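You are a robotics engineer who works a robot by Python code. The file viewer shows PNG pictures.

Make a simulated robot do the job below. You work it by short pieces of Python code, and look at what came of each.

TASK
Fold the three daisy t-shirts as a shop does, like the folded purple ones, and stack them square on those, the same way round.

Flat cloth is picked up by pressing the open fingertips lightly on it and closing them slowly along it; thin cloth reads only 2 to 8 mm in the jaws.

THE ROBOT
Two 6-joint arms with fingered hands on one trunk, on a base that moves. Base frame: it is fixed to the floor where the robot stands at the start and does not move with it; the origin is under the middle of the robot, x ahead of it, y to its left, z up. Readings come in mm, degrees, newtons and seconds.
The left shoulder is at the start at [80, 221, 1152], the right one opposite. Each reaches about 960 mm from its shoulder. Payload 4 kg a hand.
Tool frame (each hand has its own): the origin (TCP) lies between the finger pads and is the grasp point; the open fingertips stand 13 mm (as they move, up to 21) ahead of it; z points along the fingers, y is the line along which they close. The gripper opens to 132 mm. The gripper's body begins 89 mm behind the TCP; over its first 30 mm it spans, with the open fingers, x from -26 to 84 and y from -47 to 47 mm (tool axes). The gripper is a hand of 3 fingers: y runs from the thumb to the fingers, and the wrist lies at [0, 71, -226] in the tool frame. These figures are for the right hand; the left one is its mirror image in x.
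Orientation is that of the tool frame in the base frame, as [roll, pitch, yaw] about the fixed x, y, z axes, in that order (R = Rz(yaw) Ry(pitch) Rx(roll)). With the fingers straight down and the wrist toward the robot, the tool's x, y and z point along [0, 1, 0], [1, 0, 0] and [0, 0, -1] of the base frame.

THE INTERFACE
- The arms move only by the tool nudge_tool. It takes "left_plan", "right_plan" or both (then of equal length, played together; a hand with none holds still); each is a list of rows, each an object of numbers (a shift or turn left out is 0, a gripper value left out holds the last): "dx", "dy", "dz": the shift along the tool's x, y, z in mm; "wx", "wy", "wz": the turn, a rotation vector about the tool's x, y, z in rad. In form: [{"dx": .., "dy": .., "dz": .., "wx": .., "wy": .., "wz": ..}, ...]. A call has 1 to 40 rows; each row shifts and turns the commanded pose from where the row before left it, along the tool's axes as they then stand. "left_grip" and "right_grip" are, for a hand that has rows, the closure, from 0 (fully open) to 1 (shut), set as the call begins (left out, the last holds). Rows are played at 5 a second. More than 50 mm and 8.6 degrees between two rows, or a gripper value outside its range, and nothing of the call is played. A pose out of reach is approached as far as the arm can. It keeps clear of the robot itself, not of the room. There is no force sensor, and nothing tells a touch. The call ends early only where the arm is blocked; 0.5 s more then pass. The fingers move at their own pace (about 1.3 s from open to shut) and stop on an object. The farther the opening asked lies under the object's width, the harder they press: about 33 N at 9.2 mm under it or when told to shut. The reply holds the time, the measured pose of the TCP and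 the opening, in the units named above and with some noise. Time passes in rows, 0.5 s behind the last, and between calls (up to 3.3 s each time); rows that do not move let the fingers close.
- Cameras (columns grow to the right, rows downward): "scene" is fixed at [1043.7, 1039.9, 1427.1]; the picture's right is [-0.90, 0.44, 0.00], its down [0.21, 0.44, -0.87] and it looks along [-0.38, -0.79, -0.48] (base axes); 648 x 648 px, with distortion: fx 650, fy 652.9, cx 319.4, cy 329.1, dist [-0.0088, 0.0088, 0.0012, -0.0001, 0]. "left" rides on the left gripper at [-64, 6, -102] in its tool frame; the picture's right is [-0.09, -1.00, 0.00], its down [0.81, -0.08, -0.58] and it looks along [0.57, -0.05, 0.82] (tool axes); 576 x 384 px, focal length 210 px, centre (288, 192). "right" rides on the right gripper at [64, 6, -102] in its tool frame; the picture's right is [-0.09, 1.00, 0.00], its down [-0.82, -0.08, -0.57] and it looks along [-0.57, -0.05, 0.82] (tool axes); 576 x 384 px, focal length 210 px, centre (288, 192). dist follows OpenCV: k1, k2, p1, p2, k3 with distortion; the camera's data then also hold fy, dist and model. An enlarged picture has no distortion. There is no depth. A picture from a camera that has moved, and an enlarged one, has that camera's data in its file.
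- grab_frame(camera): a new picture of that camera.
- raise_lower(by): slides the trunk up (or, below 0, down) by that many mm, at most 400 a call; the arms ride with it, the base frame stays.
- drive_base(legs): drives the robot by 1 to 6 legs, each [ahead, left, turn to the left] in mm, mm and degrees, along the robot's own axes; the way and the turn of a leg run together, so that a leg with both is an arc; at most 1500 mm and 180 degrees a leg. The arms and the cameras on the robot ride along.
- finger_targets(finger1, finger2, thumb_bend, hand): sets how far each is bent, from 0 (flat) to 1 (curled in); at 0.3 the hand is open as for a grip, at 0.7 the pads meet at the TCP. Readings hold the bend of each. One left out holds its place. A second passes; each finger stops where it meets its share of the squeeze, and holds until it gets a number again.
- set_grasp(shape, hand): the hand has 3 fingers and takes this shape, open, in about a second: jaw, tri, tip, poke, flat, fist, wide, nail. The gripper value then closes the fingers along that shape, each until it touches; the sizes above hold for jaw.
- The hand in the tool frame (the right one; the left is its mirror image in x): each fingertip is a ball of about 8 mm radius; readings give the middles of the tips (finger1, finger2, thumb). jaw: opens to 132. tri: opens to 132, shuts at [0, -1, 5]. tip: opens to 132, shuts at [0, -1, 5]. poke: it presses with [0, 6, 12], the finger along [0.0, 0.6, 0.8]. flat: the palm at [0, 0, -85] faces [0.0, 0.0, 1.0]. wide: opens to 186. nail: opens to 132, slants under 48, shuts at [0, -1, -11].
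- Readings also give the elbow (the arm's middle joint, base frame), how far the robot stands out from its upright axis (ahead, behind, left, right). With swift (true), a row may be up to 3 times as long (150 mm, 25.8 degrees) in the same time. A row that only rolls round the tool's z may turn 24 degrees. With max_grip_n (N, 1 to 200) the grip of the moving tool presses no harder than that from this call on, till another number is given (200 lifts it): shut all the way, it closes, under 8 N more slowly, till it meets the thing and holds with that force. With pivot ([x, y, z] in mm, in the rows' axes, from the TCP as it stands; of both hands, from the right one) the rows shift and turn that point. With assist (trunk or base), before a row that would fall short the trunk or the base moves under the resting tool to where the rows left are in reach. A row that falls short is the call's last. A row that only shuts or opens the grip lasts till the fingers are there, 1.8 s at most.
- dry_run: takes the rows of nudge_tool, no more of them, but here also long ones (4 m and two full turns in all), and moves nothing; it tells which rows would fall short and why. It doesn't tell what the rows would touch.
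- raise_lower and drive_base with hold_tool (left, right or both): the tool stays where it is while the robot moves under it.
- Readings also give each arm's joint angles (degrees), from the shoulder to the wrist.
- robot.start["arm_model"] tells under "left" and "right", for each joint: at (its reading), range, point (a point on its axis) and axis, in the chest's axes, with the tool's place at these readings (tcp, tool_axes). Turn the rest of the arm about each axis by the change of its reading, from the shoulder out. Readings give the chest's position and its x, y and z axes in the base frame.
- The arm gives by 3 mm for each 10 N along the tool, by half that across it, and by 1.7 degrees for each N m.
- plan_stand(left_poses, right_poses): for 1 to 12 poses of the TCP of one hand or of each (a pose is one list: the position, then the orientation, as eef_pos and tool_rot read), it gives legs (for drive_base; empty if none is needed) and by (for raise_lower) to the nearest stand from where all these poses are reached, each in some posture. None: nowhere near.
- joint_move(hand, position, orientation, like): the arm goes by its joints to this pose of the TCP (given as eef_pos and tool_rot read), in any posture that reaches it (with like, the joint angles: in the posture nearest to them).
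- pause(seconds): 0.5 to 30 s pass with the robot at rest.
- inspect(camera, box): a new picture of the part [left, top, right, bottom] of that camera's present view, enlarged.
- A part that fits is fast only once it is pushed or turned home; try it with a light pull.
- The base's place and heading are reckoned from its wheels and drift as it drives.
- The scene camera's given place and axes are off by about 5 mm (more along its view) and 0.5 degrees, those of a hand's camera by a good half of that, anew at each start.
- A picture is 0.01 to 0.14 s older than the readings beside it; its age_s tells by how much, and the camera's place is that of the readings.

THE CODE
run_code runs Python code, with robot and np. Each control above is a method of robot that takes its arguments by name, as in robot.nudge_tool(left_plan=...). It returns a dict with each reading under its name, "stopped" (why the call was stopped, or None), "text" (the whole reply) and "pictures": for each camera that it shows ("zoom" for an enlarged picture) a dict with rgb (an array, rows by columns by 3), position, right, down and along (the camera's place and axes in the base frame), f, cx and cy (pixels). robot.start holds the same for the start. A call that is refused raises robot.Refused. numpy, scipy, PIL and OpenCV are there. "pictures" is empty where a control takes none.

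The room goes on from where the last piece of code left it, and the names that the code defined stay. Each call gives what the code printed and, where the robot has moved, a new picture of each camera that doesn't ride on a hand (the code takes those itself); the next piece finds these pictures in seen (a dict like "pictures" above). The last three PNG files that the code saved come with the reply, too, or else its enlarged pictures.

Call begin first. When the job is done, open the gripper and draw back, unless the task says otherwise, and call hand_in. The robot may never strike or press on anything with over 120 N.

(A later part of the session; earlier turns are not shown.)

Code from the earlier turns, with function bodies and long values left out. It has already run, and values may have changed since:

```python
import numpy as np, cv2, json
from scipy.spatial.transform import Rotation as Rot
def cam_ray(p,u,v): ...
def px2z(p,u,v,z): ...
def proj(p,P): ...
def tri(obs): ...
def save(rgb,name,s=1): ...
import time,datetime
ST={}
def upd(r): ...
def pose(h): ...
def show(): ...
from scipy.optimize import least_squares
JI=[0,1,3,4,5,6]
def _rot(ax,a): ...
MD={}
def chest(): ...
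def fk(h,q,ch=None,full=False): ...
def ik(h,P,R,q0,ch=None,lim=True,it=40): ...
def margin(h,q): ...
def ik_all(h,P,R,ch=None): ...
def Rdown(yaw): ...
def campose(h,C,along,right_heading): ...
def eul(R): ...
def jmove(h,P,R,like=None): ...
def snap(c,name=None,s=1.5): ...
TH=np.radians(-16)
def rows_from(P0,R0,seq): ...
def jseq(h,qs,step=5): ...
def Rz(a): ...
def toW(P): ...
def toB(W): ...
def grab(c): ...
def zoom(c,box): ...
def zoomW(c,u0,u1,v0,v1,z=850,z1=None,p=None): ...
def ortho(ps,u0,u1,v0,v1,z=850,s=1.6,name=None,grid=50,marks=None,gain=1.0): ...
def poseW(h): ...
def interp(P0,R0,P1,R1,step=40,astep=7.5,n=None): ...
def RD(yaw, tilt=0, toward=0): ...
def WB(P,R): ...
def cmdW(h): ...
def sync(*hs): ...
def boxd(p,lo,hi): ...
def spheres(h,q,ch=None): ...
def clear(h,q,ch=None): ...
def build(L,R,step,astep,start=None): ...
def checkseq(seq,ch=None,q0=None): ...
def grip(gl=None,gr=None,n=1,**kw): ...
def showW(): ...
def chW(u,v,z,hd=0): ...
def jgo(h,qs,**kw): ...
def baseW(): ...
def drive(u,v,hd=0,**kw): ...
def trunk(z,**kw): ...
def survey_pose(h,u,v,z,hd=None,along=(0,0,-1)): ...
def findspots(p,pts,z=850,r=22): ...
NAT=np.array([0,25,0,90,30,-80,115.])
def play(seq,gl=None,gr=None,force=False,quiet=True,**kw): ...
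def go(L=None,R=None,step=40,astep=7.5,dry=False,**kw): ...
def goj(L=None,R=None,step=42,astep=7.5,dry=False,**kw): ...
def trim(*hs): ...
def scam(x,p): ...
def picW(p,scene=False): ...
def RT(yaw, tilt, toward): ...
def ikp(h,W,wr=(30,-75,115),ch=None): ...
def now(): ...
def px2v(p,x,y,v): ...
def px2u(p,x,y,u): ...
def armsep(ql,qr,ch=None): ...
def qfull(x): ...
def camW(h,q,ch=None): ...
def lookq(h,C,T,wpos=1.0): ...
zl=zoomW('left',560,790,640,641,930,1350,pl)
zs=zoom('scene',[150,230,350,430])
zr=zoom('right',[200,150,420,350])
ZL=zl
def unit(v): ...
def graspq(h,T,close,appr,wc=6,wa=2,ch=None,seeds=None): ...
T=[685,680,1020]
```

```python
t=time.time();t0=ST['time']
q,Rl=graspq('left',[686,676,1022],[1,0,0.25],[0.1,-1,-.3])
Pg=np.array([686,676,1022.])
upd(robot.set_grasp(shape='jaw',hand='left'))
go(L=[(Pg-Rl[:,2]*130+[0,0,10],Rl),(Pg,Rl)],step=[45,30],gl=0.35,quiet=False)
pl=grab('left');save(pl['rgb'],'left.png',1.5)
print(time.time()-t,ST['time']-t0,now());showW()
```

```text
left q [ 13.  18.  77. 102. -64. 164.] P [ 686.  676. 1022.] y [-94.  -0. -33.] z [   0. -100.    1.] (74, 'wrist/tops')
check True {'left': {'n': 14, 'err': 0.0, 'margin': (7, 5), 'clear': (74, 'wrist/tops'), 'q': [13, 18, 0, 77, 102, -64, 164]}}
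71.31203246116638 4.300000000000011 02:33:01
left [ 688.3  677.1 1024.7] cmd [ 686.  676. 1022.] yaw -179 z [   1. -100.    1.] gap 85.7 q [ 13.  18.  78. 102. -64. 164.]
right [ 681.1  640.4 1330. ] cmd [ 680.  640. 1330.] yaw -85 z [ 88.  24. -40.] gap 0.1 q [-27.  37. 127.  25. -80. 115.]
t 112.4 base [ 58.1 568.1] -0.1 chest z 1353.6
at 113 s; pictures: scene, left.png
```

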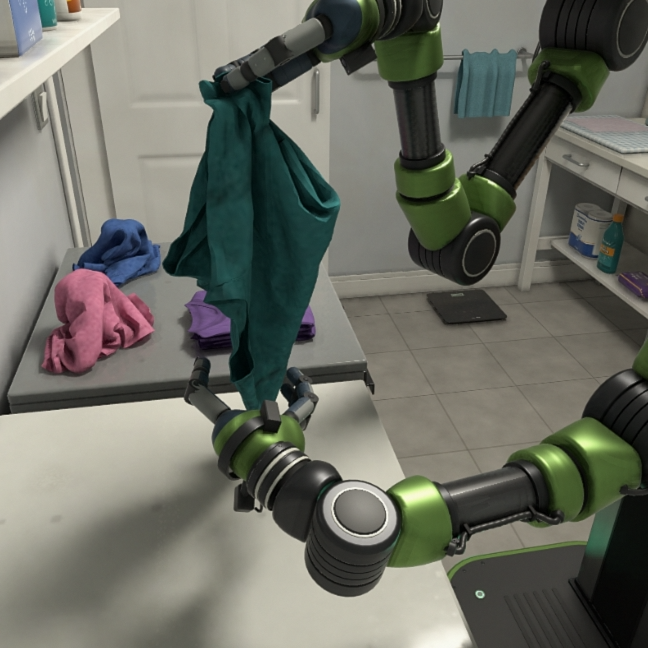

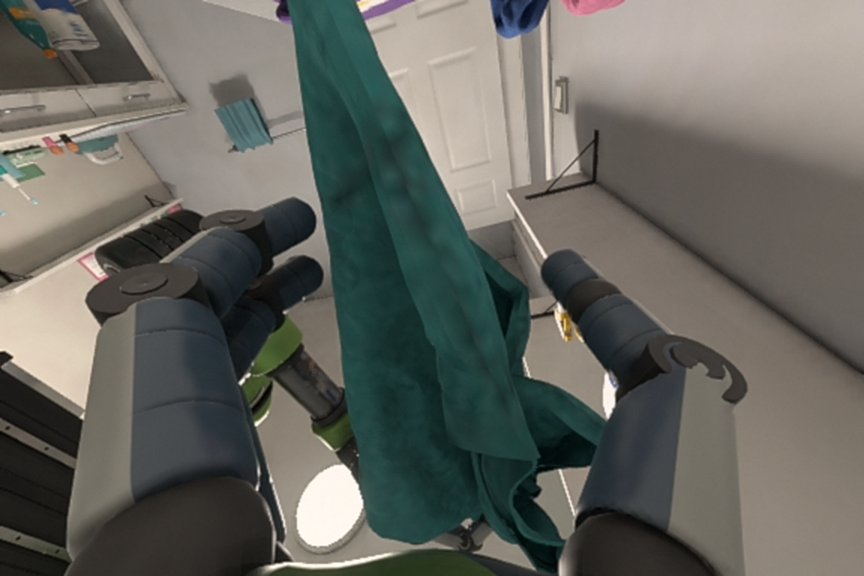

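```python
t=time.time();t0=ST['time']
grip(gl=1.0,n=3,max_grip_n=20);print(ST['left_finger_gap'],ST['left_fingertips'])
ql=ikp('left',[690,790,1340],(50,-85,140));qr=ikp('right',[680,500,1330],(25,-80,115))
print(np.round(ql),np.round(Rz(TH).T@fk('left',ql)[1]*100),armsep(ql,qr))
goj(L=ql,R=qr,step=45,quiet=False)
print(time.time()-t,ST['time']-t0,now());showW()
```

```text
0.0 [[-11.5, 6.4, 7.2], [12.0, 6.2, 6.3], [-0.6, -7.1, 6.3]]
[ 14.  39.   0. 132.  50. -85. 140.] [[-49. -29.  82.]
 [-68.  72. -16.]
 [-55. -63. -55.]] (188, 'thumb/thumb')
check True {'left': {'n': 17, 'err': 0.0, 'margin': (9, 0), 'clear': (93, 'cam/shelf'), 'q': [14, 39, 0, 132, 50, -85, 140]}, 'right': {'n': 17, 'err': 0.0, 'margin': (10, 15), 'clear': (132, 'tip/shelf'), 'q': [-14, 31, 0, 137, 25, -80, 115]}}
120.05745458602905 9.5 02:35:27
left [ 689.9  792.2 1342.5] cmd [ 690.  790. 1340.] yaw 112 z [ 82. -15. -55.] gap 0.0 q [ 14.  40. 132.  50. -86. 141.]
right [ 679.7  500.7 1331.3] cmd [ 680.  500. 1330.] yaw -96 z [ 94.   3. -33.] gap 0.1 q [-14.  31. 138.  24. -80. 115.]
t 121.9 base [ 58.1 568.1] -0.1 chest z 1353.6
at 122 s; pictures: scene
```

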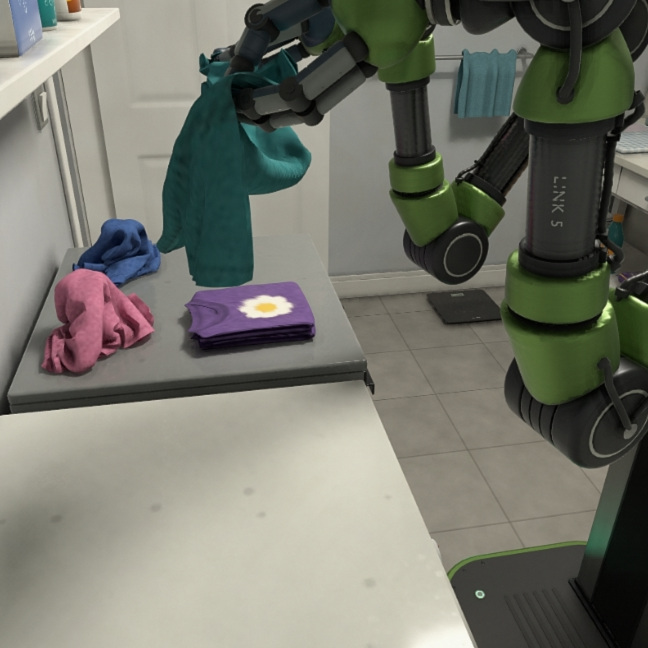

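```python
t=time.time();t0=ST['time']
pl=grab('left');save(pl['rgb'],'left.png',1.3)
P,R=cmdW('right')
go(R=[(P,R),(P,R),(P,R),([640,400,1300],R)],gr=0.2,step=40)
print(time.time()-t,ST['time']-t0,now());showW()
pr=grab('right');save(pr['rgb'],'right.png',1.3)
```

```text
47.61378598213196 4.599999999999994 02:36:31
left [ 690.2  792.1 1342.2] cmd [ 690.  790. 1340.] yaw 112 z [ 82. -16. -55.] gap 0.0 q [ 14.  40. 132.  50. -86. 141.]
right [ 640.3  400.4 1299.1] cmd [ 640.  400. 1300.] yaw -96 z [ 94.   4. -33.] gap 105.6 q [  4.  22. 147.  43. -82. 113.]
t 126.5 base [ 58.1 568.1] -0.1 chest z 1353.6
at 127 s; pictures: scene, left.png, right.png
```

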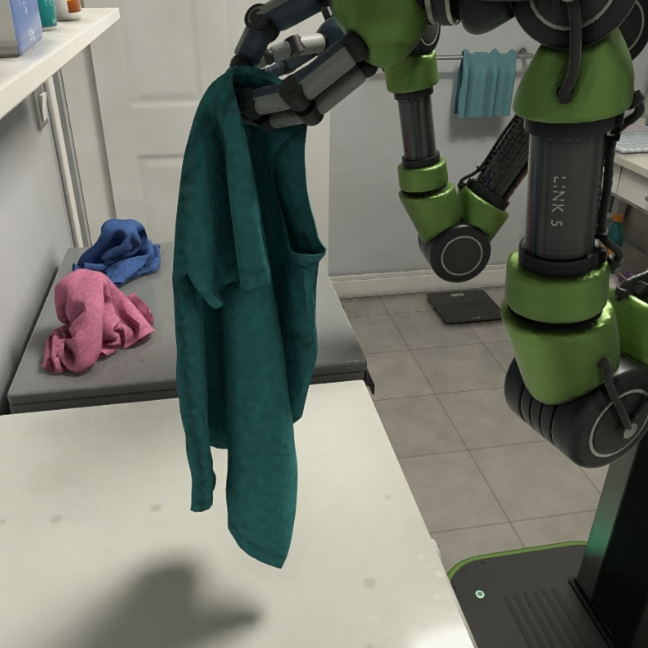

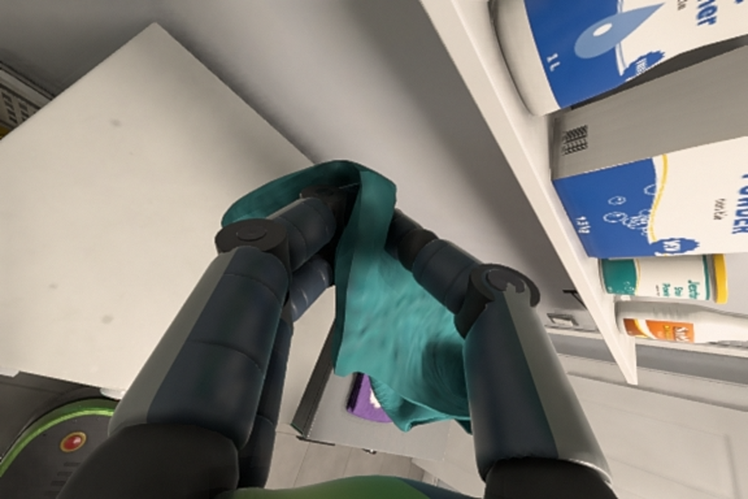

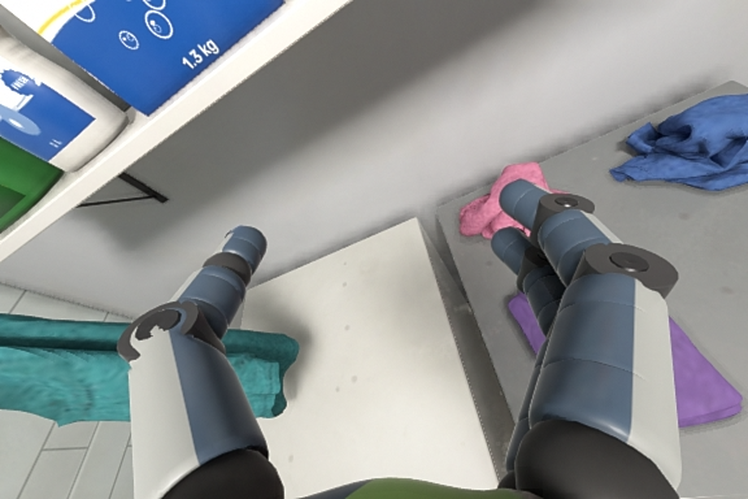

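```python
t=time.time();t0=ST['time']
q=lookq('right',[600,450,1180],[650,770,1090],0.5);print(np.round(q),camW('right',q)[0],toW(fk('right',q)[0]),np.round(Rz(TH).T@fk('right',q)[1]*100),clear('right',q),armsep(ST['left_joint angles'],q))
for cl,ap in(([0,1,0],[1,0,-.3]),([.7,-.7,0],[.7,.7,-.3]),([1,0,0],[0,1,-.3])):
    q2,R=graspq('right',[630,750,1100],cl,ap);print(armsep(ST['left_joint angles'],q2))
```

```text
[ -6.   1.   0. 131.  70. -46. 140.] [ 599.   451.9 1183.9] [ 604.   568.7 1154.9] [[ 79. -32.  53.]
 [-61. -26.  75.]
 [-10. -91. -40.]] (215, 'fore/tops') (256, 'hand/thumb')
right q [-50.  15. 111. -11. -49. 111.] P [ 630.  750. 1100.] y [   0. -100.    0.] z [ 95.   0. -30.] (217, 'elbow/tops')
(32, 'elbow/hand')
right q [-27.  16. 110.  60. -74.  55.] P [ 630.  750. 1100.] y [ 71. -71.   0.] z [ 67.  67. -31.] (183, 'fore/tops')
(105, 'elbow/thumb')
right q [ -18.   32.   76.   92. -107.   21.] P [ 630.  750. 1100.] y [ 99. -10.  -2.] z [ 10.  99. -10.] (161, 'elbow/tops')
(149, 'elbow/thumb')
at 127 s; pictures: none, as the robot has not moved
```

```python
t=time.time();t0=ST['time']
goj(R=q,step=48,astep=8.2)
pr=grab('right');save(pr['rgb'],'right.png',1.5)
zr=zoomW('right',560,740,770,771,880,1350,pr);save(zr['rgb'],'z2.png',1.7)
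zs=zoom('scene',[130,150,430,480]);save(zs['rgb'],'z1.png',1.4)
print(time.time()-t,ST['time']-t0,now());showW()
```

```text
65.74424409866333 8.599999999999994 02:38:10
left [ 689.9  792.  1342.4] cmd [ 690.  790. 1340.] yaw 112 z [ 82. -16. -55.] gap 0.0 q [ 14.  40. 132.  50. -86. 141.]
right [ 605.   570.  1154.1] cmd [ 604.   568.7 1154.9] yaw -141 z [ 53.  75. -40.] gap 106.0 q [ -6.   1. 131.  69. -46. 140.]
t 135.1 base [ 58.1 568.1] -0.1 chest z 1352.6
at 135 s; pictures: scene, right.png, z2.png, z1.png
```

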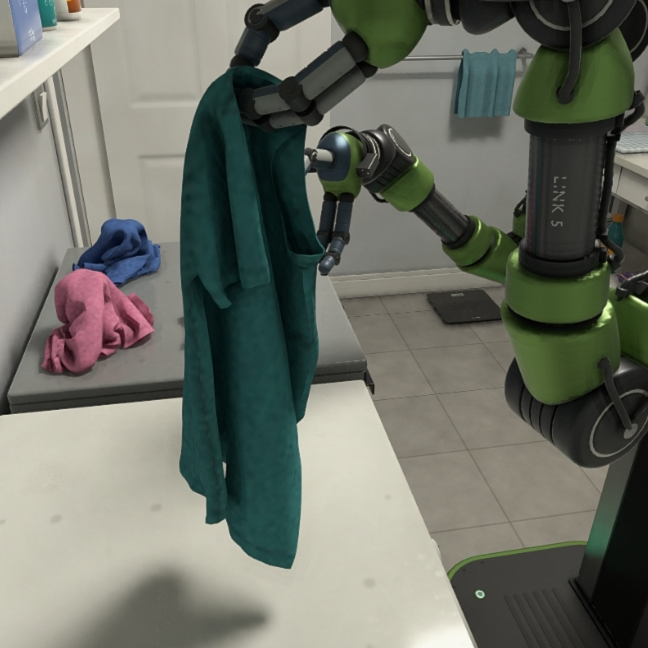

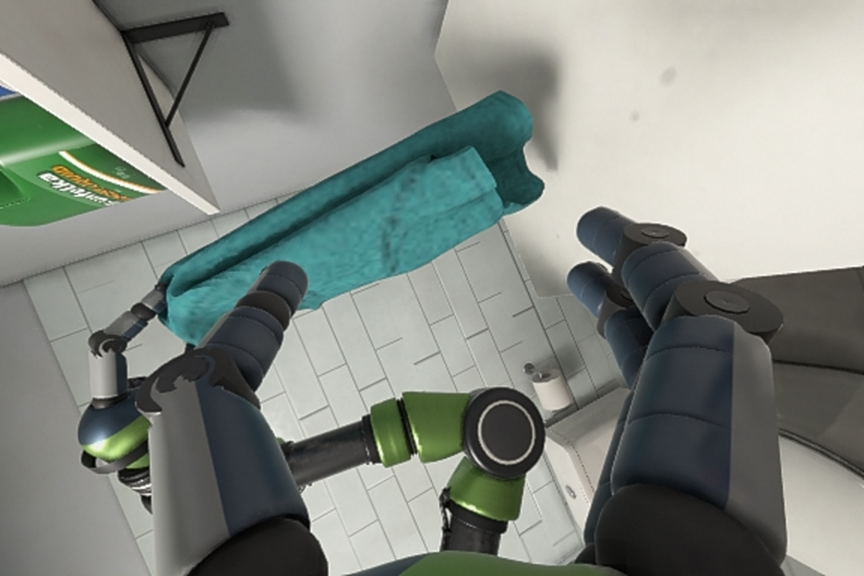

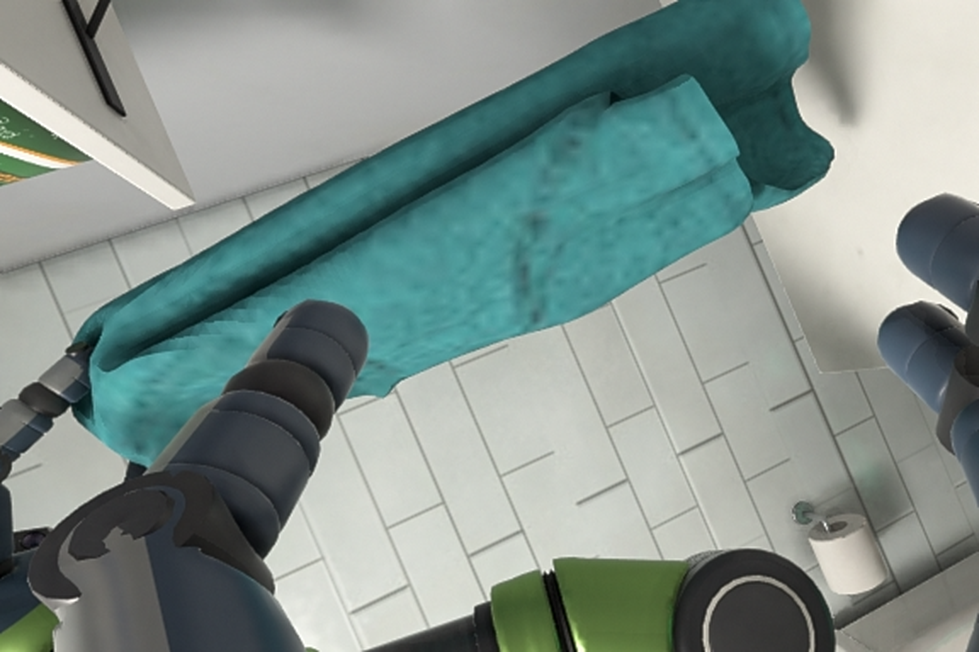

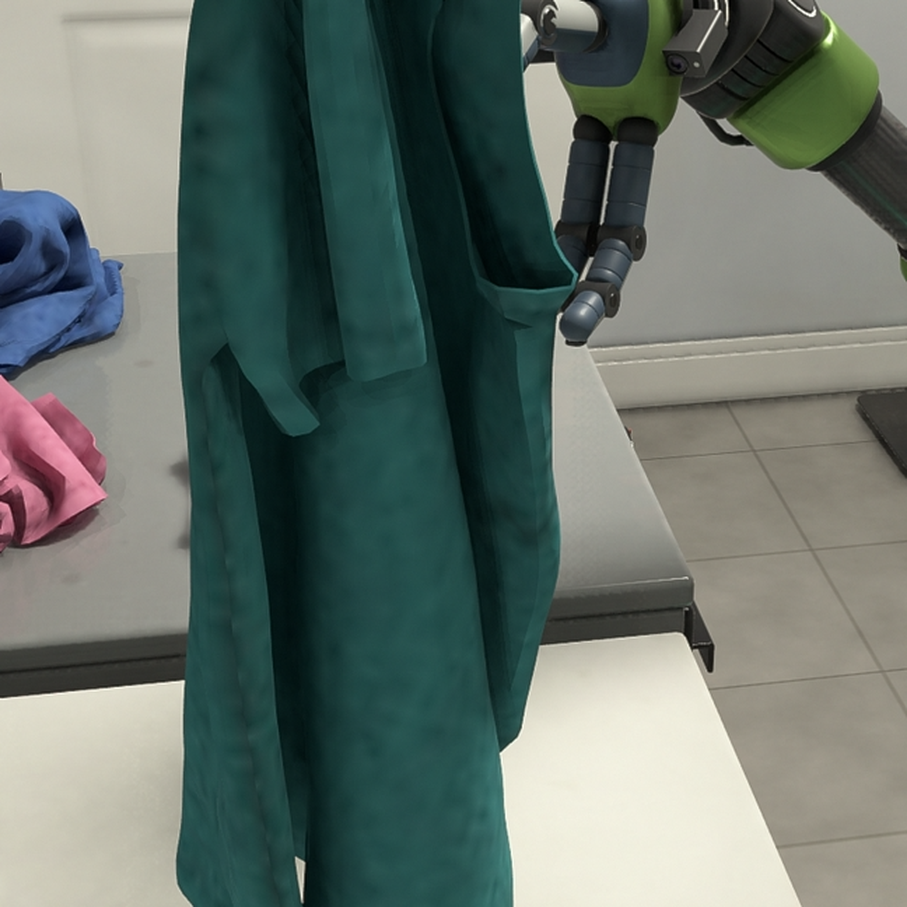

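```python
def T2(pa,a,sa,pb,b,sb): 
    P,e=tri([(pa,a[0]/sa,a[1]/sa),(pb,b[0]/sb,b[1]/sb)]);print(P,e);return P
A=T2(zs,(577,285),1.4,zr,(390,393),1.7)
B=T2(zs,(558,545),1.4,zr,(560,325),1.7)
C=T2(zs,(518,738),1.4,zr,(750,207),1.7)
for v in(700,720,740,760,780): print(v,px2v(zs,558/1.4,545/1.4,v),proj(zr,px2v(zs,558/1.4,545/1.4,v))*1.7,proj(zr,px2v(zs,577/1.4,285/1.4,v))*1.7)
print(now())
```

```text
[ 630.5  822.4 1226.3] [1.0, 1.0]
[ 629.5  797.1 1125. ] [0.9, 0.9]
[ 641.2  751.5 1014.3] [3.6, 3.6]
700 [ 613.   700.  1066.1] [[726.8 277. ]] [[496.2 392.3]]
720 [ 616.6  720.  1078.2] [[684.4 288.4]] [[472.8 393.2]]
740 [ 620.2  740.  1090.3] [[646.7 298.5]] [[452.4 394. ]]
760 [ 623.8  760.  1102.4] [[612.9 307.5]] [[434.5 394.8]]
780 [ 627.4  780.  1114.5] [[582.6 315.6]] [[418.6 395.4]]
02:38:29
at 135 s; pictures: none, as the robot has not moved
```

```python
PL,RL=cmdW('left')
for tgt in([745,660,1350],[745,700,1350],[760,620,1340]):
    ql,e=ik('left',*WB(tgt,RL),ST['left_joint angles']);print(np.round(ql),e,clear('left',ql))
    T=np.array(tgt)+[-47,3,-189]
    q2,R=graspq('right',T,[0.25,1,0],[1,-.2,-.3]);print(armsep(ql,q2))
    q3,e=ik('right',*WB(T-R[:,2]*90,R),q2);print('  pre',np.round(q3),armsep(ql,q3))
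```

```text
[ -6.  43.   0. 123.  30. -79. 140.] 9.428474474947047e-06 (71, 'tip/shelf')
right q [-42.  22. 112. -16. -58. 113.] P [ 698.  663. 1161.] y [-24. -97.  -0.] z [ 93. -23. -29.] (191, 'elbow/tops')
(-15, 'fore/wrist')
  pre [-52.  19.   0. 122. -26. -67. 117.] (-53, 'fore/hand')
[ -0.  43.   0. 123.  36. -80. 139.] 1.6872828879305694e-06 (71, 'tip/shelf')
right q [-45.  25. 106. -21. -57. 117.] P [ 698.  703. 1161.] y [-24. -97.  -0.] z [ 93. -23. -29.] (193, 'elbow/tops')
(-21, 'fore/wrist')
  pre [-55.  23.   0. 115. -30. -66. 121.] (-58, 'fore/hand')
[-11.  43.   0. 119.  25. -75. 139.] 6.905171642764075e-05 (56, 'tip/shelf')
right q [-36.  19. 114. -11. -57. 109.] P [ 713.  623. 1151.] y [-24. -97.  -0.] z [ 93. -23. -29.] (187, 'cam/shelf')
(-7, 'fore/wrist')
  pre [-46.  16.   0. 125. -20. -66. 114.] (-42, 'fore/hand')
at 135 s; pictures: none, as the robot has not moved
```

```python
def chz(z):
    c,R=chest();return (np.array([c[0],c[1],z]),R)
for cz in(1480,1570):
  for tgt,dy in(([760,690,1340],0),([760,720,1340],15),([740,760,1340],15)):
    M=Rz(np.radians(dy))
    ql,e=ik('left',*WB(tgt,M@RL),ST['left_joint angles'],chz(cz));print(cz,tgt,np.round(ql),round(e,3),clear('left',ql,chz(cz)))
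    T=np.array(tgt)+M@[-47,3,-189]
    q2,R=graspq('right',T,M@[0.1,1,0],M@[1,-.1,-.3],ch=chz(cz));
    q3,e=ik('right',*WB(T-R[:,2]*90,R),q2,chz(cz));print('  ',armsep(ql,q2,chz(cz)),'pre',np.round(q3),armsep(ql,q3,chz(cz)))
```

```text
1480 [760, 690, 1340] [ -2.  25.   0. 121.  39. -63. 126.] 0.0 (56, 'tip/shelf')
right q [-40.  14.  98.  -7. -36. 108.] P [ 713.  693. 1151.] y [ -10. -100.    0.] z [ 95.  -9. -30.] (187, 'cam/shelf')
   (30, 'fore/wrist') pre [-49.   8.   0. 111. -18. -44. 118.] (-4, 'fore/flange')
1480 [760, 720, 1340] [ -6.  24.   0. 123.  18. -59. 137.] 0.0 (56, 'tip/shelf')
right q [-35.  14.  99.  25. -39.  78.] P [ 713.8  710.7 1151. ] y [ 16. -99.   0.] z [ 94.  15. -30.] (184, 'cam/shelf')
   (57, 'fore/wrist') pre [-40.   4.   0. 116.  14. -44.  89.] (19, 'fore/hand')
1480 [740, 760, 1340] [  0.  22.   0. 127.  24. -62. 135.] 0.0 (76, 'tip/shelf')
right q [-40.  15.  97.  17. -37.  85.] P [ 693.8  750.7 1151. ] y [ 16. -99.   0.] z [ 94.  15. -30.] (203, 'cam/shelf')
   (45, 'fore/wrist') pre [-47.   6.   0. 114.   6. -43.  96.] (8, 'fore/hand')
1570 [760, 690, 1340] [ -2.  16.   0. 116.  45. -52. 115.] 0.0 (56, 'tip/shelf')
right q [-40.  12.  85. -10. -22. 112.] P [ 713.  693. 1151.] y [ -10. -100.    0.] z [ 95.  -9. -31.] (185, 'cam/shelf')
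   (56, 'fore/wrist') pre [-48.   4.   0. 100. -24. -31. 126.] (17, 'fore/wrist')
1570 [760, 720, 1340] [ -6.  14.   0. 119.  21. -46. 131.] 0.0 (56, 'tip/shelf')
right q [-35.  12.  87.  35. -27.  66.] P [ 713.8  710.7 1151. ] y [ 16. -99.   0.] z [ 94.  15. -32.] (182, 'cam/shelf')
   (68, 'fing/cam') pre [-40.   1.   0. 105.  20. -31.  83.] (50, 'fore/flange')
1570 [740, 760, 1340] [  0.  11.   0. 123.  28. -48. 127.] 0.0 (76, 'tip/shelf')
right q [-40.  13.  85.  26. -24.  75.] P [ 693.8  750.7 1151. ] y [ 16. -99.   0.] z [ 94.  15. -31.] (202, 'cam/shelf')
   (69, 'fing/cam') pre [-46.   2.   0. 103.   8. -29.  94.] (38, 'fore/flange')
at 135 s; pictures: none, as the robot has not moved
```

```python
t=time.time();t0=ST['time']
trunk(1530)
PL,RL=cmdW('left');M=Rz(np.radians(24));tgt=np.array([755,715,1345.])
T=tgt+M@[-47,3,-189]
q2,Rr=graspq('right',T,M@[0.1,1,0],M@[1,-.1,-.4])
goj(L=(tgt,M@RL),R=(T-Rr[:,2]*110+[0,-20,0],Rr),gr=0.3,quiet=False,step=45)
print(armsep(ST['left_joint angles'],ST['right_joint angles']))
pr=grab('right');save(pr['rgb'],'right.png',1.7)
zs=zoom('scene',[60,50,400,420]);save(zs['rgb'],'z1.png',1.4)
print(T,proj(pr,T)*1.7,proj(zs,T)*1.4)
print(time.time()-t,ST['time']-t0,now());showW()
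```

```text
right q [-29.  13.  96.  43. -48.  63.] P [ 710.8  698.6 1156. ] y [ 31. -95.   0.] z [ 87.  29. -39.] (170, 'cam/shelf')
check True {'left': {'n': 13, 'err': 0.0, 'margin': (16, 0), 'clear': (59, 'tip/shelf'), 'q': [-11, 19, 0, 122, 0, -51, 147]}, 'right': {'n': 13, 'err': 0.0, 'margin': (17, 0), 'clear': (201, 'tip/shelf'), 'q': [-29, -1, 0, 121, 37, -56, 72]}}
(46, 'fore/hand')
[ 710.8  698.6 1156. ] [[459.  208.3]] [[430.2 559.2]]
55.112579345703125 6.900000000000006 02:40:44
left [ 755.8  715.1 1346.5] cmd [ 755.  715. 1345.] yaw 136 z [ 81.  19. -55.] gap 0.0 q [-12.  19. 122.   0. -51. 147.]
right [ 615.9  649.1 1198. ] cmd [ 614.6  647.  1199. ] yaw -72 z [ 88.  29. -39.] gap 93.0 q [-30.  -1. 121.  36. -56.  72.]
t 142.0 base [ 58.1 568.1] -0.1 chest z 1528.2
at 144 s; pictures: scene, right.png, z1.png
```

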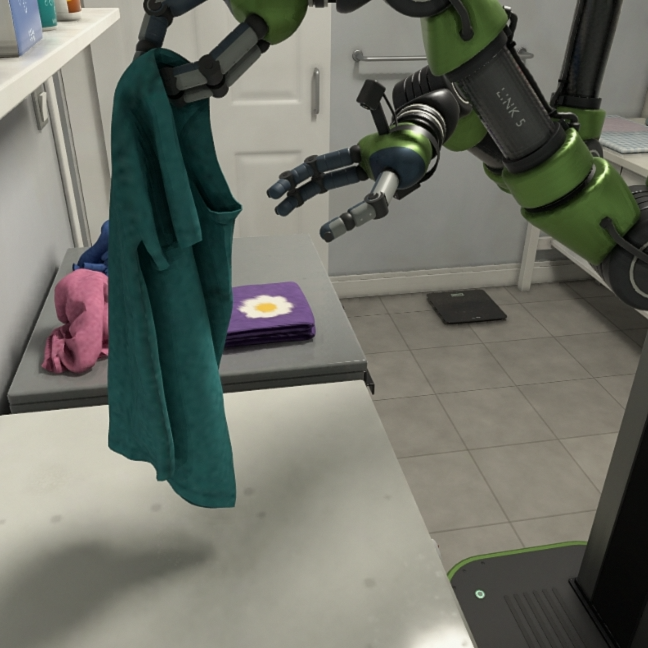

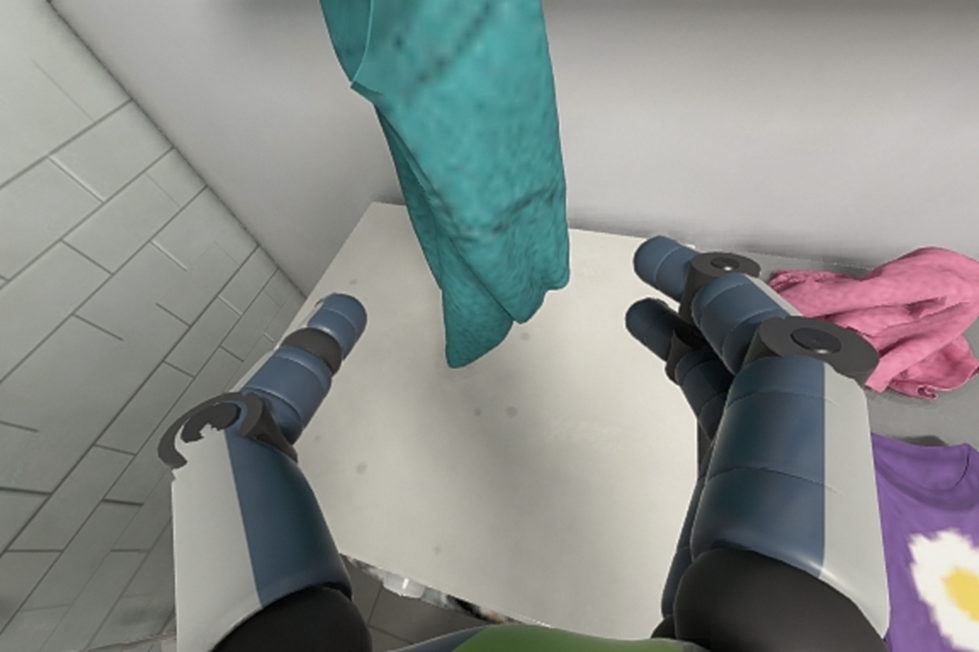

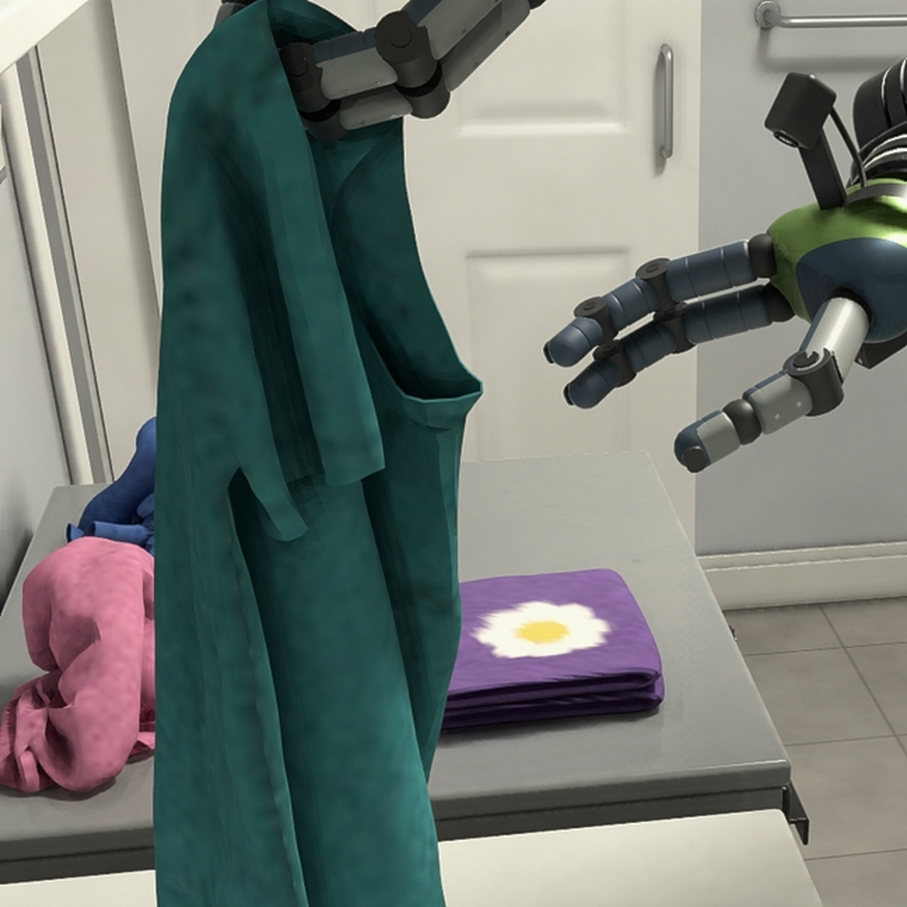

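```python
t=time.time();t0=ST['time']
A=T2(zs,(482,388),1.4,pr,(351,86),1.7)
B=T2(zs,(461,635),1.4,pr,(440,235),1.7)
T=A+0.7*(B-A)+unit([.95,-.25,-.1])*20;print(T)
go(R=[(T-Rr[:,2]*60,Rr),(T,Rr)],step=30)
pr=grab('right');save(pr['rgb'],'right.png',1.3)
grip(gr=1.0,n=3);print(ST['right_finger_gap'],ST['right_fingertips'])
pr=grab('right');save(pr['rgb'],'right2.png',1.3)
print(time.time()-t,ST['time']-t0,now());showW()
```

```text
[ 686.9  723.2 1233.4] [1.1, 1.1]
[ 704.5  715.6 1132.4] [4.1, 4.1]
[ 718.4  712.8 1160.7]
0.0 [[11.9, 7.1, 5.4], [-12.5, 8.1, 6.1], [0.2, -8.0, 5.3]]
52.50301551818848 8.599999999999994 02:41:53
left [ 756.6  714.8 1346.1] cmd [ 755.  715. 1345.] yaw 136 z [ 81.  19. -55.] gap 0.0 q [-12.  19. 122.  -0. -52. 147.]
right [ 719.1  714.  1161.8] cmd [ 718.4  712.8 1160.7] yaw -72 z [ 88.  29. -39.] gap 0.0 q [-30.  15.  95.  41. -47.  65.]
t 150.6 base [ 58.1 568.1] -0.1 chest z 1527.5
at 152 s; pictures: scene, right.png, right2.png
```

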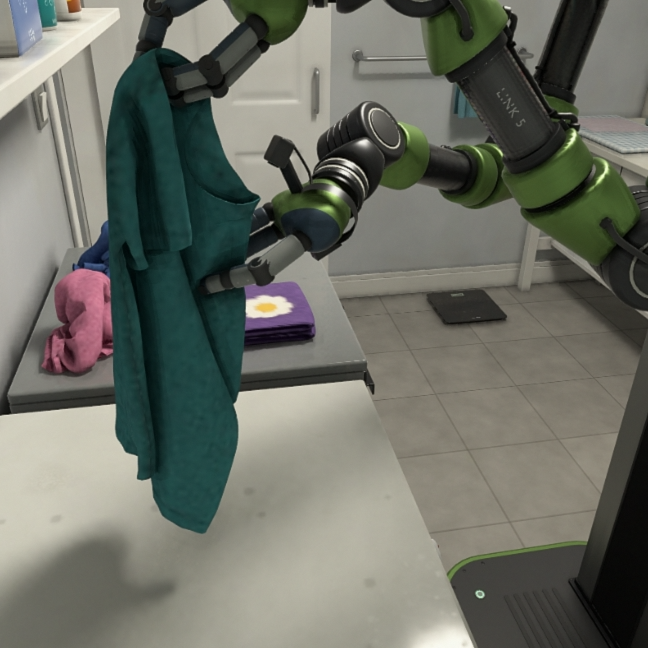

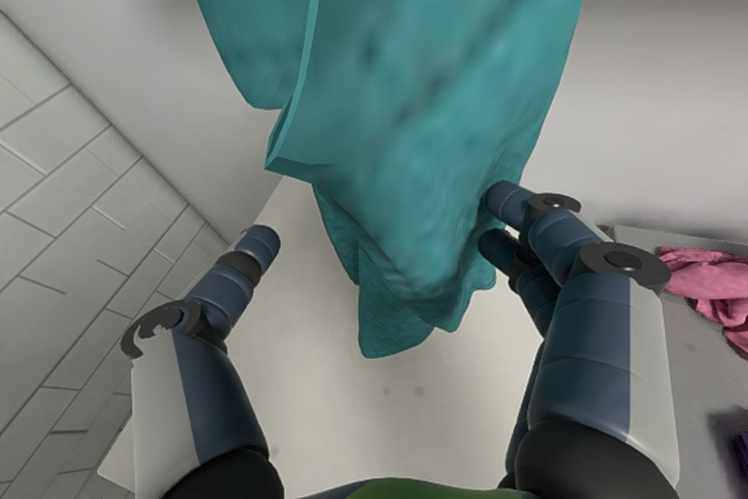

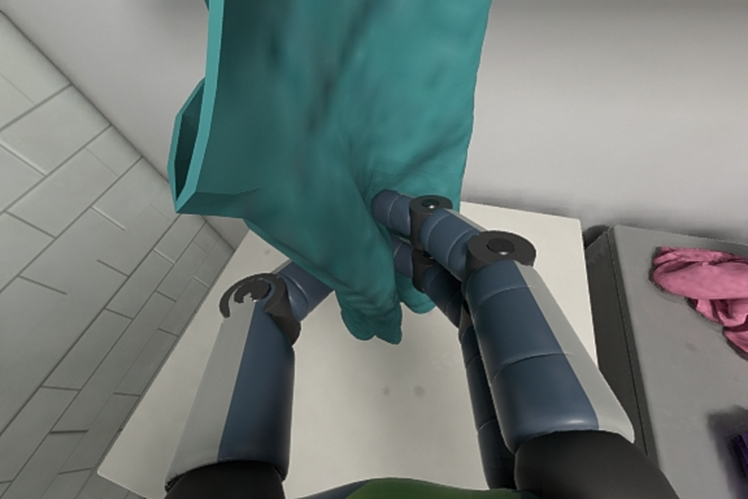

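```python
t=time.time();t0=ST['time']
Lt=([715,800,1330],RD(140,40,10));Rt=([715,580,1330],RD(-45,45,10))
go(L=Lt,R=Rt,dry=True)
go(L=Lt,R=Rt,step=35)
print(armsep(ST['left_joint angles'],ST['right_joint angles']))
pr=grab('right');save(pr['rgb'],'right.png',1.5)
pl=grab('left');save(pl['rgb'],'left.png',1.5)
print(time.time()-t,ST['time']-t0,now());showW()
```

```text
False {'left': {'n': 6, 'err': 0.0, 'margin': (21, 2), 'clear': (68, 'tip/shelf'), 'q': [5, 23, 0, 126, 25, -81, 135]}, 'right': {'n': 6, 'err': 19.7, 'margin': (0, 5), 'clear': (93, 'tip/shelf'), 'q': [-19, 38, 0, 108, 33, -115, 74]}}
check False {'left': {'n': 7, 'err': 0.0, 'margin': (21, 3), 'clear': (67, 'tip/shelf'), 'q': [5, 23, 0, 126, 25, -81, 135]}, 'right': {'n': 7, 'err': 19.7, 'margin': (0, 6), 'clear': (93, 'tip/shelf'), 'q': [-19, 38, 0, 108, 33, -115, 74]}}
Traceback (most recent call last):
  File "code41", line 5, in <module>
    go(L=Lt,R=Rt,step=35)
    ~~^^^^^^^^^^^^^^^^^^^
  File "code19", line 27, in go
    return play(seq,**kw)
  File "code19", line 6, in play
    if not ok and not force: raise RuntimeError('not played')
                             ^^^^^^^^^^^^^^^^^^^^^^^^^^^^^^^^
RuntimeError: not played
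at 152 s; pictures: none, as the robot has not moved
```

```python
t=time.time();t0=ST['time']
Lt=([715,800,1330],RD(140,40,10));Rt=([715,580,1330],RD(-55,62,5))
go(L=Lt,R=Rt,step=35,quiet=False)
print(armsep(ST['left_joint angles'],ST['right_joint angles']))
pr=grab('right');save(pr['rgb'],'right.png',1.5)
pl=grab('left');save(pl['rgb'],'left.png',1.5)
print(time.time()-t,ST['time']-t0,now());showW()
```

```text
check True {'left': {'n': 7, 'err': 0.0, 'margin': (21, 3), 'clear': (67, 'tip/shelf'), 'q': [5, 23, 0, 126, 25, -81, 135]}, 'right': {'n': 7, 'err': 0.0, 'margin': (17, 6), 'clear': (101, 'tip/shelf'), 'q': [-21, 26, 0, 119, 23, -98, 70]}}
(96, 'hand/cam')
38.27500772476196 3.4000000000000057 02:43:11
left [ 714.9  797.8 1332.1] cmd [ 715.  800. 1330.] yaw 133 z [ 63.  11. -77.] gap 0.0 q [  5.  24. 127.  25. -81. 136.]
right [ 716.3  581.4 1332.4] cmd [ 715.  580. 1330.] yaw -70 z [ 88.   8. -47.] gap 0.0 q [-22.  27. 119.  23. -99.  70.]
t 154.0 base [ 58.1 568.1] -0.1 chest z 1527.5
at 156 s; pictures: scene, right.png, left.png
```

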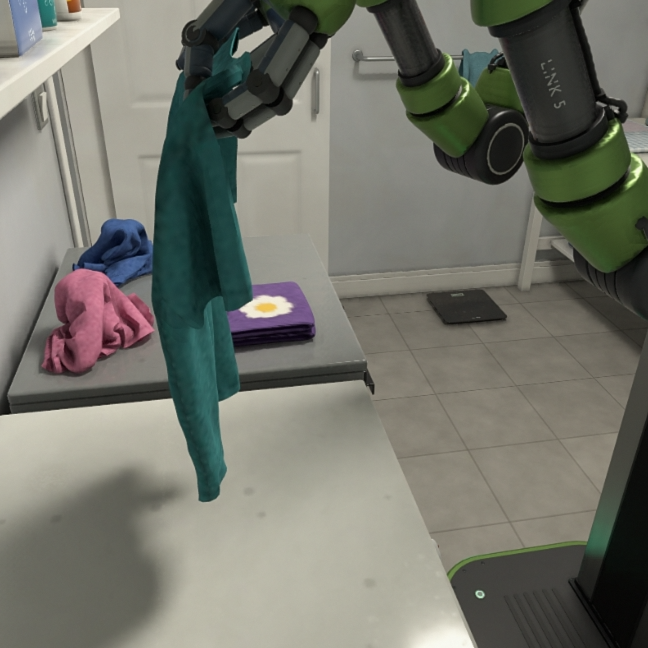

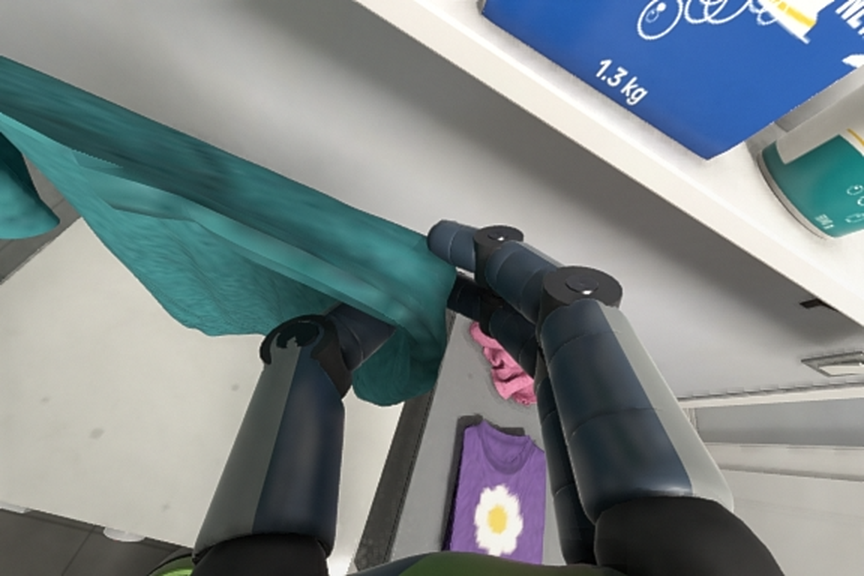

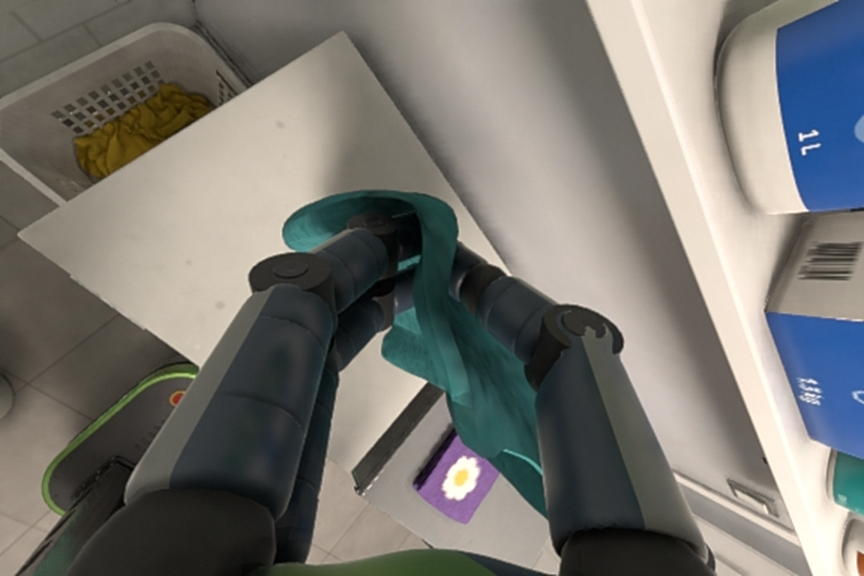

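```python
def near_q(h,T,Rid,ch=None,seed=None,w=1.5,m=8):
    T=np.array(T,float)
    lo=MD[h]['rng'][JI,0]+m;hi=MD[h]['rng'][JI,1]-m;hi[4]=-15;lo[3]=-120;hi[3]=120;lo[2]=18;lo[5]=-100
    def f(x):
        P,R=fk(h,qfull(x),ch);R=Rz(TH).T@R
        return np.r_[(toW(P)-T),w*Rot.from_matrix(R@Rid.T).as_rotvec(),(x[3:]-[30,-70,110])/400]
    s=np.array(seed if seed is not None else ST[h+'_joint angles'],float)
    r=least_squares(f,np.clip(s[JI],lo+.5,hi-.5),bounds=(lo,hi))
    q=qfull(r.x);P,R=fk(h,q,ch);R=Rz(TH).T@R
    return q,R,np.linalg.norm(toW(P)-T),np.degrees(Rot.from_matrix(R@Rid.T).magnitude())
def pair(mid,ang,sep):
    n=np.array([-np.sin(np.radians(ang)),np.cos(np.radians(ang)),0]);mid=np.array(mid,float)
    return mid+n*sep/2,mid-n*sep/2
RL0=RD(160,30,0);RR0=RD(-30,45,0)
for base in((70,580,20),(90,560,10)):
  for cz in(1400,1480):
    ch=chW(base[0],base[1],cz,base[2]);print(base,cz)
    for mid,ang in(((610,520,1290),50),((720,700,1040),58),((825,900,875),60)):
        a,b=pair(mid,ang,220);M=Rz(np.radians(ang))
        l=near_q('left',a,M@RL0,ch);r=near_q('right',b,M@RR0,ch)
        print('  ',np.round(l[0][JI]),round(l[2]),round(l[3]),np.round(r[0][JI]),round(r[2]),round(r[3]),armsep(l[0],r[0],ch),clear('left',l[0],ch),clear('right',r[0],ch))
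```

```text
(70, 580, 20) 1400
   [ -66.   43.  112.  -59. -103.  164.] 0 39 [ -11.   13.  139.  -58. -107.    1.] 0 85 (-72, 'fing/wrist') (259, 'thumb/shelf') (127, 'tip/shelf')
   [-32.  10. 115. -10. -61. 164.] 0 54 [   8.   26.   93.   26. -107.  -10.] 0 17 (80, 'thumb/cam') (200, 'fing/tops') (86, 'wrist/shelf')
   [ -7.  17.  73.  15. -16. 164.] 0 36 [-12.  49.  18.   3. -32.   1.] 28 40 (78, 'thumb/cam') (24, 'fing/tops') (-10, 'thumb/tops')
(70, 580, 20) 1480
   [-66.  33. 113. -52. -99. 164.] 0 48 [  -7.    5.  139.  -44. -107.    6.] 0 74 (-106, 'hand/wrist') (260, 'thumb/shelf') (127, 'tip/shelf')
   [-24.  -1. 109.  12. -31. 164.] 0 54 [   8.   29.   78.   22. -107.  -15.] 0 6 (115, 'thumb/cam') (185, 'fing/tops') (44, 'wrist/shelf')
   [ -6.  25.  53.  18. -15. 164.] 0 35 [-12.  45.  18.  -1. -32.  -0.] 73 38 (70, 'hand/cam') (36, 'fing/tops') (22, 'thumb/tops')
(90, 560, 10) 1400
   [ -18.   35.  139.   58. -107.  164.] 0 104 [ -22.   15.  139.  -46. -107.    7.] 0 78 (-19, 'thumb/wrist') (210, 'elbow/tops') (127, 'tip/shelf')
   [-20.   1. 127.  -8. -63. 164.] 0 53 [  -6.   32.   84.   25. -107.   -8.] 0 14 (86, 'thumb/cam') (199, 'fing/tops') (71, 'wrist/shelf')
   [  6.   9.  85.  13. -21. 164.] 0 33 [-24.  50.  18.   2. -32.   1.] 58 41 (72, 'hand/cam') (25, 'fing/tops') (4, 'thumb/tops')
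(90, 560, 10) 1480
   [ -24.   25.  139.   39. -107.  164.] 0 92 [ -16.    7.  139.  -31. -107.    9.] 0 65 (2, 'thumb/wrist') (246, 'cam/shelf') (127, 'tip/shelf')
   [-11. -11. 118.  14. -30. 164.] 0 52 [  -6.   37.   66.   21. -107.  -12.] 0 1 (122, 'thumb/cam') (184, 'fing/tops') (26, 'wrist/shelf')
   [  7.  13.  69.  16. -15. 164.] 0 32 [-24.  46.  18.  -1. -32.  -1.] 102 39 (75, 'hand/cam') (32, 'fing/tops') (36, 'thumb/tops')
at 156 s; pictures: none, as the robot has not moved
```

```python
RL0=RD(140,45,5);RR0=RD(-55,58,0)
for cz,bu,mid,ang in((1528,58,(590,660,1280),15),(1528,58,(700,700,1130),20),(1340,58,(700,700,1130),20),(1340,100,(800,735,1000),20),(1340,100,(900,775,885),20),(1300,100,(900,775,885),20)):
        ch=chW(bu,568,cz,0)
        a,b=pair(mid,ang,222);M=Rz(np.radians(ang))
        l=near_q('left',a,M@RL0,ch);r=near_q('right',b,M@RR0,ch)
        print(cz,mid,np.round(l[0][JI]),round(l[2]),round(l[3]),np.round(r[0][JI]),round(r[2]),round(r[3]),armsep(l[0],r[0],ch),clear('left',l[0],ch),clear('right',r[0],ch))
```

```text
1528 (590, 660, 1280) [   7.   17.  139.   33. -107.  159.] 0 35 [ -18.   13.  132.   32. -107.   62.] 0 1 (122, 'hand/cam') (227, 'thumb/shelf') (202, 'tip/shelf')
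1528 (700, 700, 1130) [ -3.  -6. 119.   3. -37. 147.] 0 2 [-17.  18.  95.  33. -84.  41.] 0 1 (98, 'hand/cam') (194, 'thumb/shelf') (154, 'cam/shelf')
1340 (700, 700, 1130) [ -3.  12. 136.   0. -71. 149.] 0 1 [ -17.   33.  107.   35. -106.   56.] 0 1 (97, 'hand/cam') (183, 'elbow/tops') (152, 'elbow/tops')
1340 (800, 735, 1000) [  3.   6. 116.   9. -46. 142.] 0 1 [-18.  31.  85.  32. -85.  44.] 0 1 (97, 'hand/cam') (145, 'fing/tops') (132, 'elbow/tops')
1340 (900, 775, 885) [  7.  17.  82.  25. -24. 124.] 0 1 [-20.  56.  18.  41. -50.  19.] 0 2 (93, 'hand/cam') (30, 'fing/tops') (22, 'thumb/tops')
1300 (900, 775, 885) [  7.  18.  88.  20. -30. 129.] 0 1 [-19.  51.  35.  37. -61.  28.] 0 1 (96, 'hand/cam') (30, 'fing/tops') (23, 'thumb/tops')
at 156 s; pictures: none, as the robot has not moved
```

```python
def pairposes(path,sep,RL0,RR0):
    Ls=[];Rs=[];ql=qr=None
    for mid,ang in path:
        a,b=pair(mid,ang,sep);M=Rz(np.radians(ang))
        ql,Rl,e1,_=near_q('left',a,M@RL0,None,ql);qr,Rr,e2,_=near_q('right',b,M@RR0,None,qr)
        if max(e1,e2)>2: print('miss',mid,e1,e2)
        Ls.append((a,Rl));Rs.append((b,Rr))
    return Ls,Rs
t=time.time();t0=ST['time']
Ls,Rs=pairposes([((590,660,1300),12),((585,660,1270),15),((700,700,1140),20)],222,RL0,RR0)
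go(L=Ls,R=Rs,step=[25,15,35],quiet=False)
print(time.time()-t,ST['time']-t0,now());showW()
```

```text
check True {'left': {'n': 16, 'err': 0.0, 'margin': (8, 6), 'clear': (121, 'tip/shelf'), 'q': [-3, -6, 0, 121, 2, -39, 147]}, 'right': {'n': 16, 'err': 0.0, 'margin': (8, 6), 'clear': (116, 'tip/shelf'), 'q': [-17, 18, 0, 97, 33, -85, 42]}}
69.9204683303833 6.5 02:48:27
left [ 663.5  801.7 1141.4] cmd [ 662.   804.3 1140. ] yaw 150 z [ 64.  28. -72.] gap 0.0 q [ -3.  -5. 122.   2. -40. 148.]
right [ 738.   598.4 1142.7] cmd [ 738.   595.7 1140. ] yaw -51 z [ 80.  27. -53.] gap 0.0 q [-17.  18.  98.  33. -85.  42.]
t 160.5 base [ 58.1 568.1] -0.1 chest z 1527.5
at 161 s; pictures: scene
```

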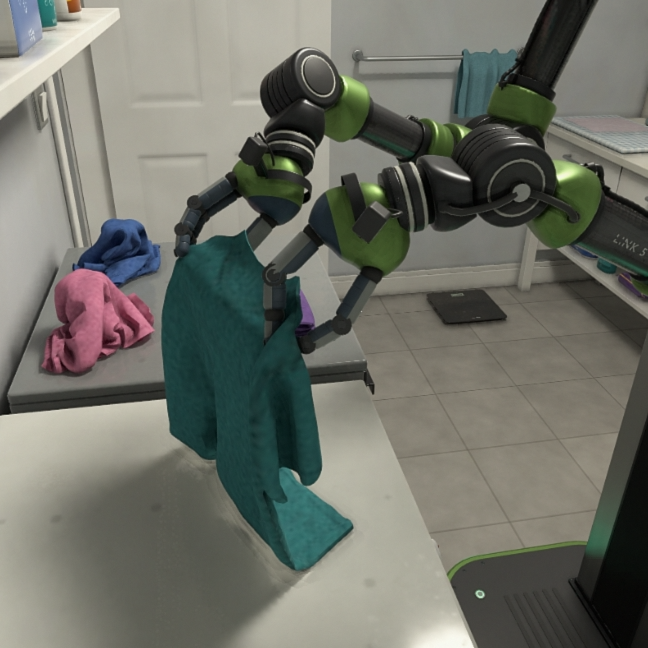

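```python
t=time.time();t0=ST['time']
zs=zoom('scene',[130,200,400,590]);save(zs['rgb'],'z1.png',1.4)
trunk(1310,hold_tool='both');print(time.time()-t,ST['time']-t0)
drive(100,568,0);print(time.time()-t,ST['time']-t0)
Ls,Rs=pairposes([((810,738,1010),20),((905,775,885),20)],222,RL0,RR0)
go(L=Ls,R=Rs,step=35,quiet=False)
print(time.time()-t,ST['time']-t0,now());showW()
```

```text
51.74192976951599 5.400000000000006
base [100.5 565.5   0.5]
68.7571268081665 7.400000000000006
check True {'left': {'n': 10, 'err': 0.0, 'margin': (12, 0), 'clear': (30, 'fing/tops'), 'q': [7, 18, 0, 85, 22, -28, 127]}, 'right': {'n': 10, 'err': 0.0, 'margin': (9, 0), 'clear': (23, 'thumb/tops'), 'q': [-19, 53, 0, 30, 38, -57, 25]}}
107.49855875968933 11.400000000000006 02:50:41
left [867.5 879.2 886.9] cmd [867.  879.3 885. ] yaw 150 z [ 64.  28. -71.] gap 0.0 q [  7.  18.  87.  22. -29. 128.]
right [943.  673.3 887.1] cmd [943.  670.7 885. ] yaw -50 z [ 80.  28. -54.] gap 0.0 q [-19.  52.  34.  38. -59.  26.]
t 171.9 base [100.6 565.5] 0.5 chest z 1312.0
at 172 s; pictures: scene, z1.png
```

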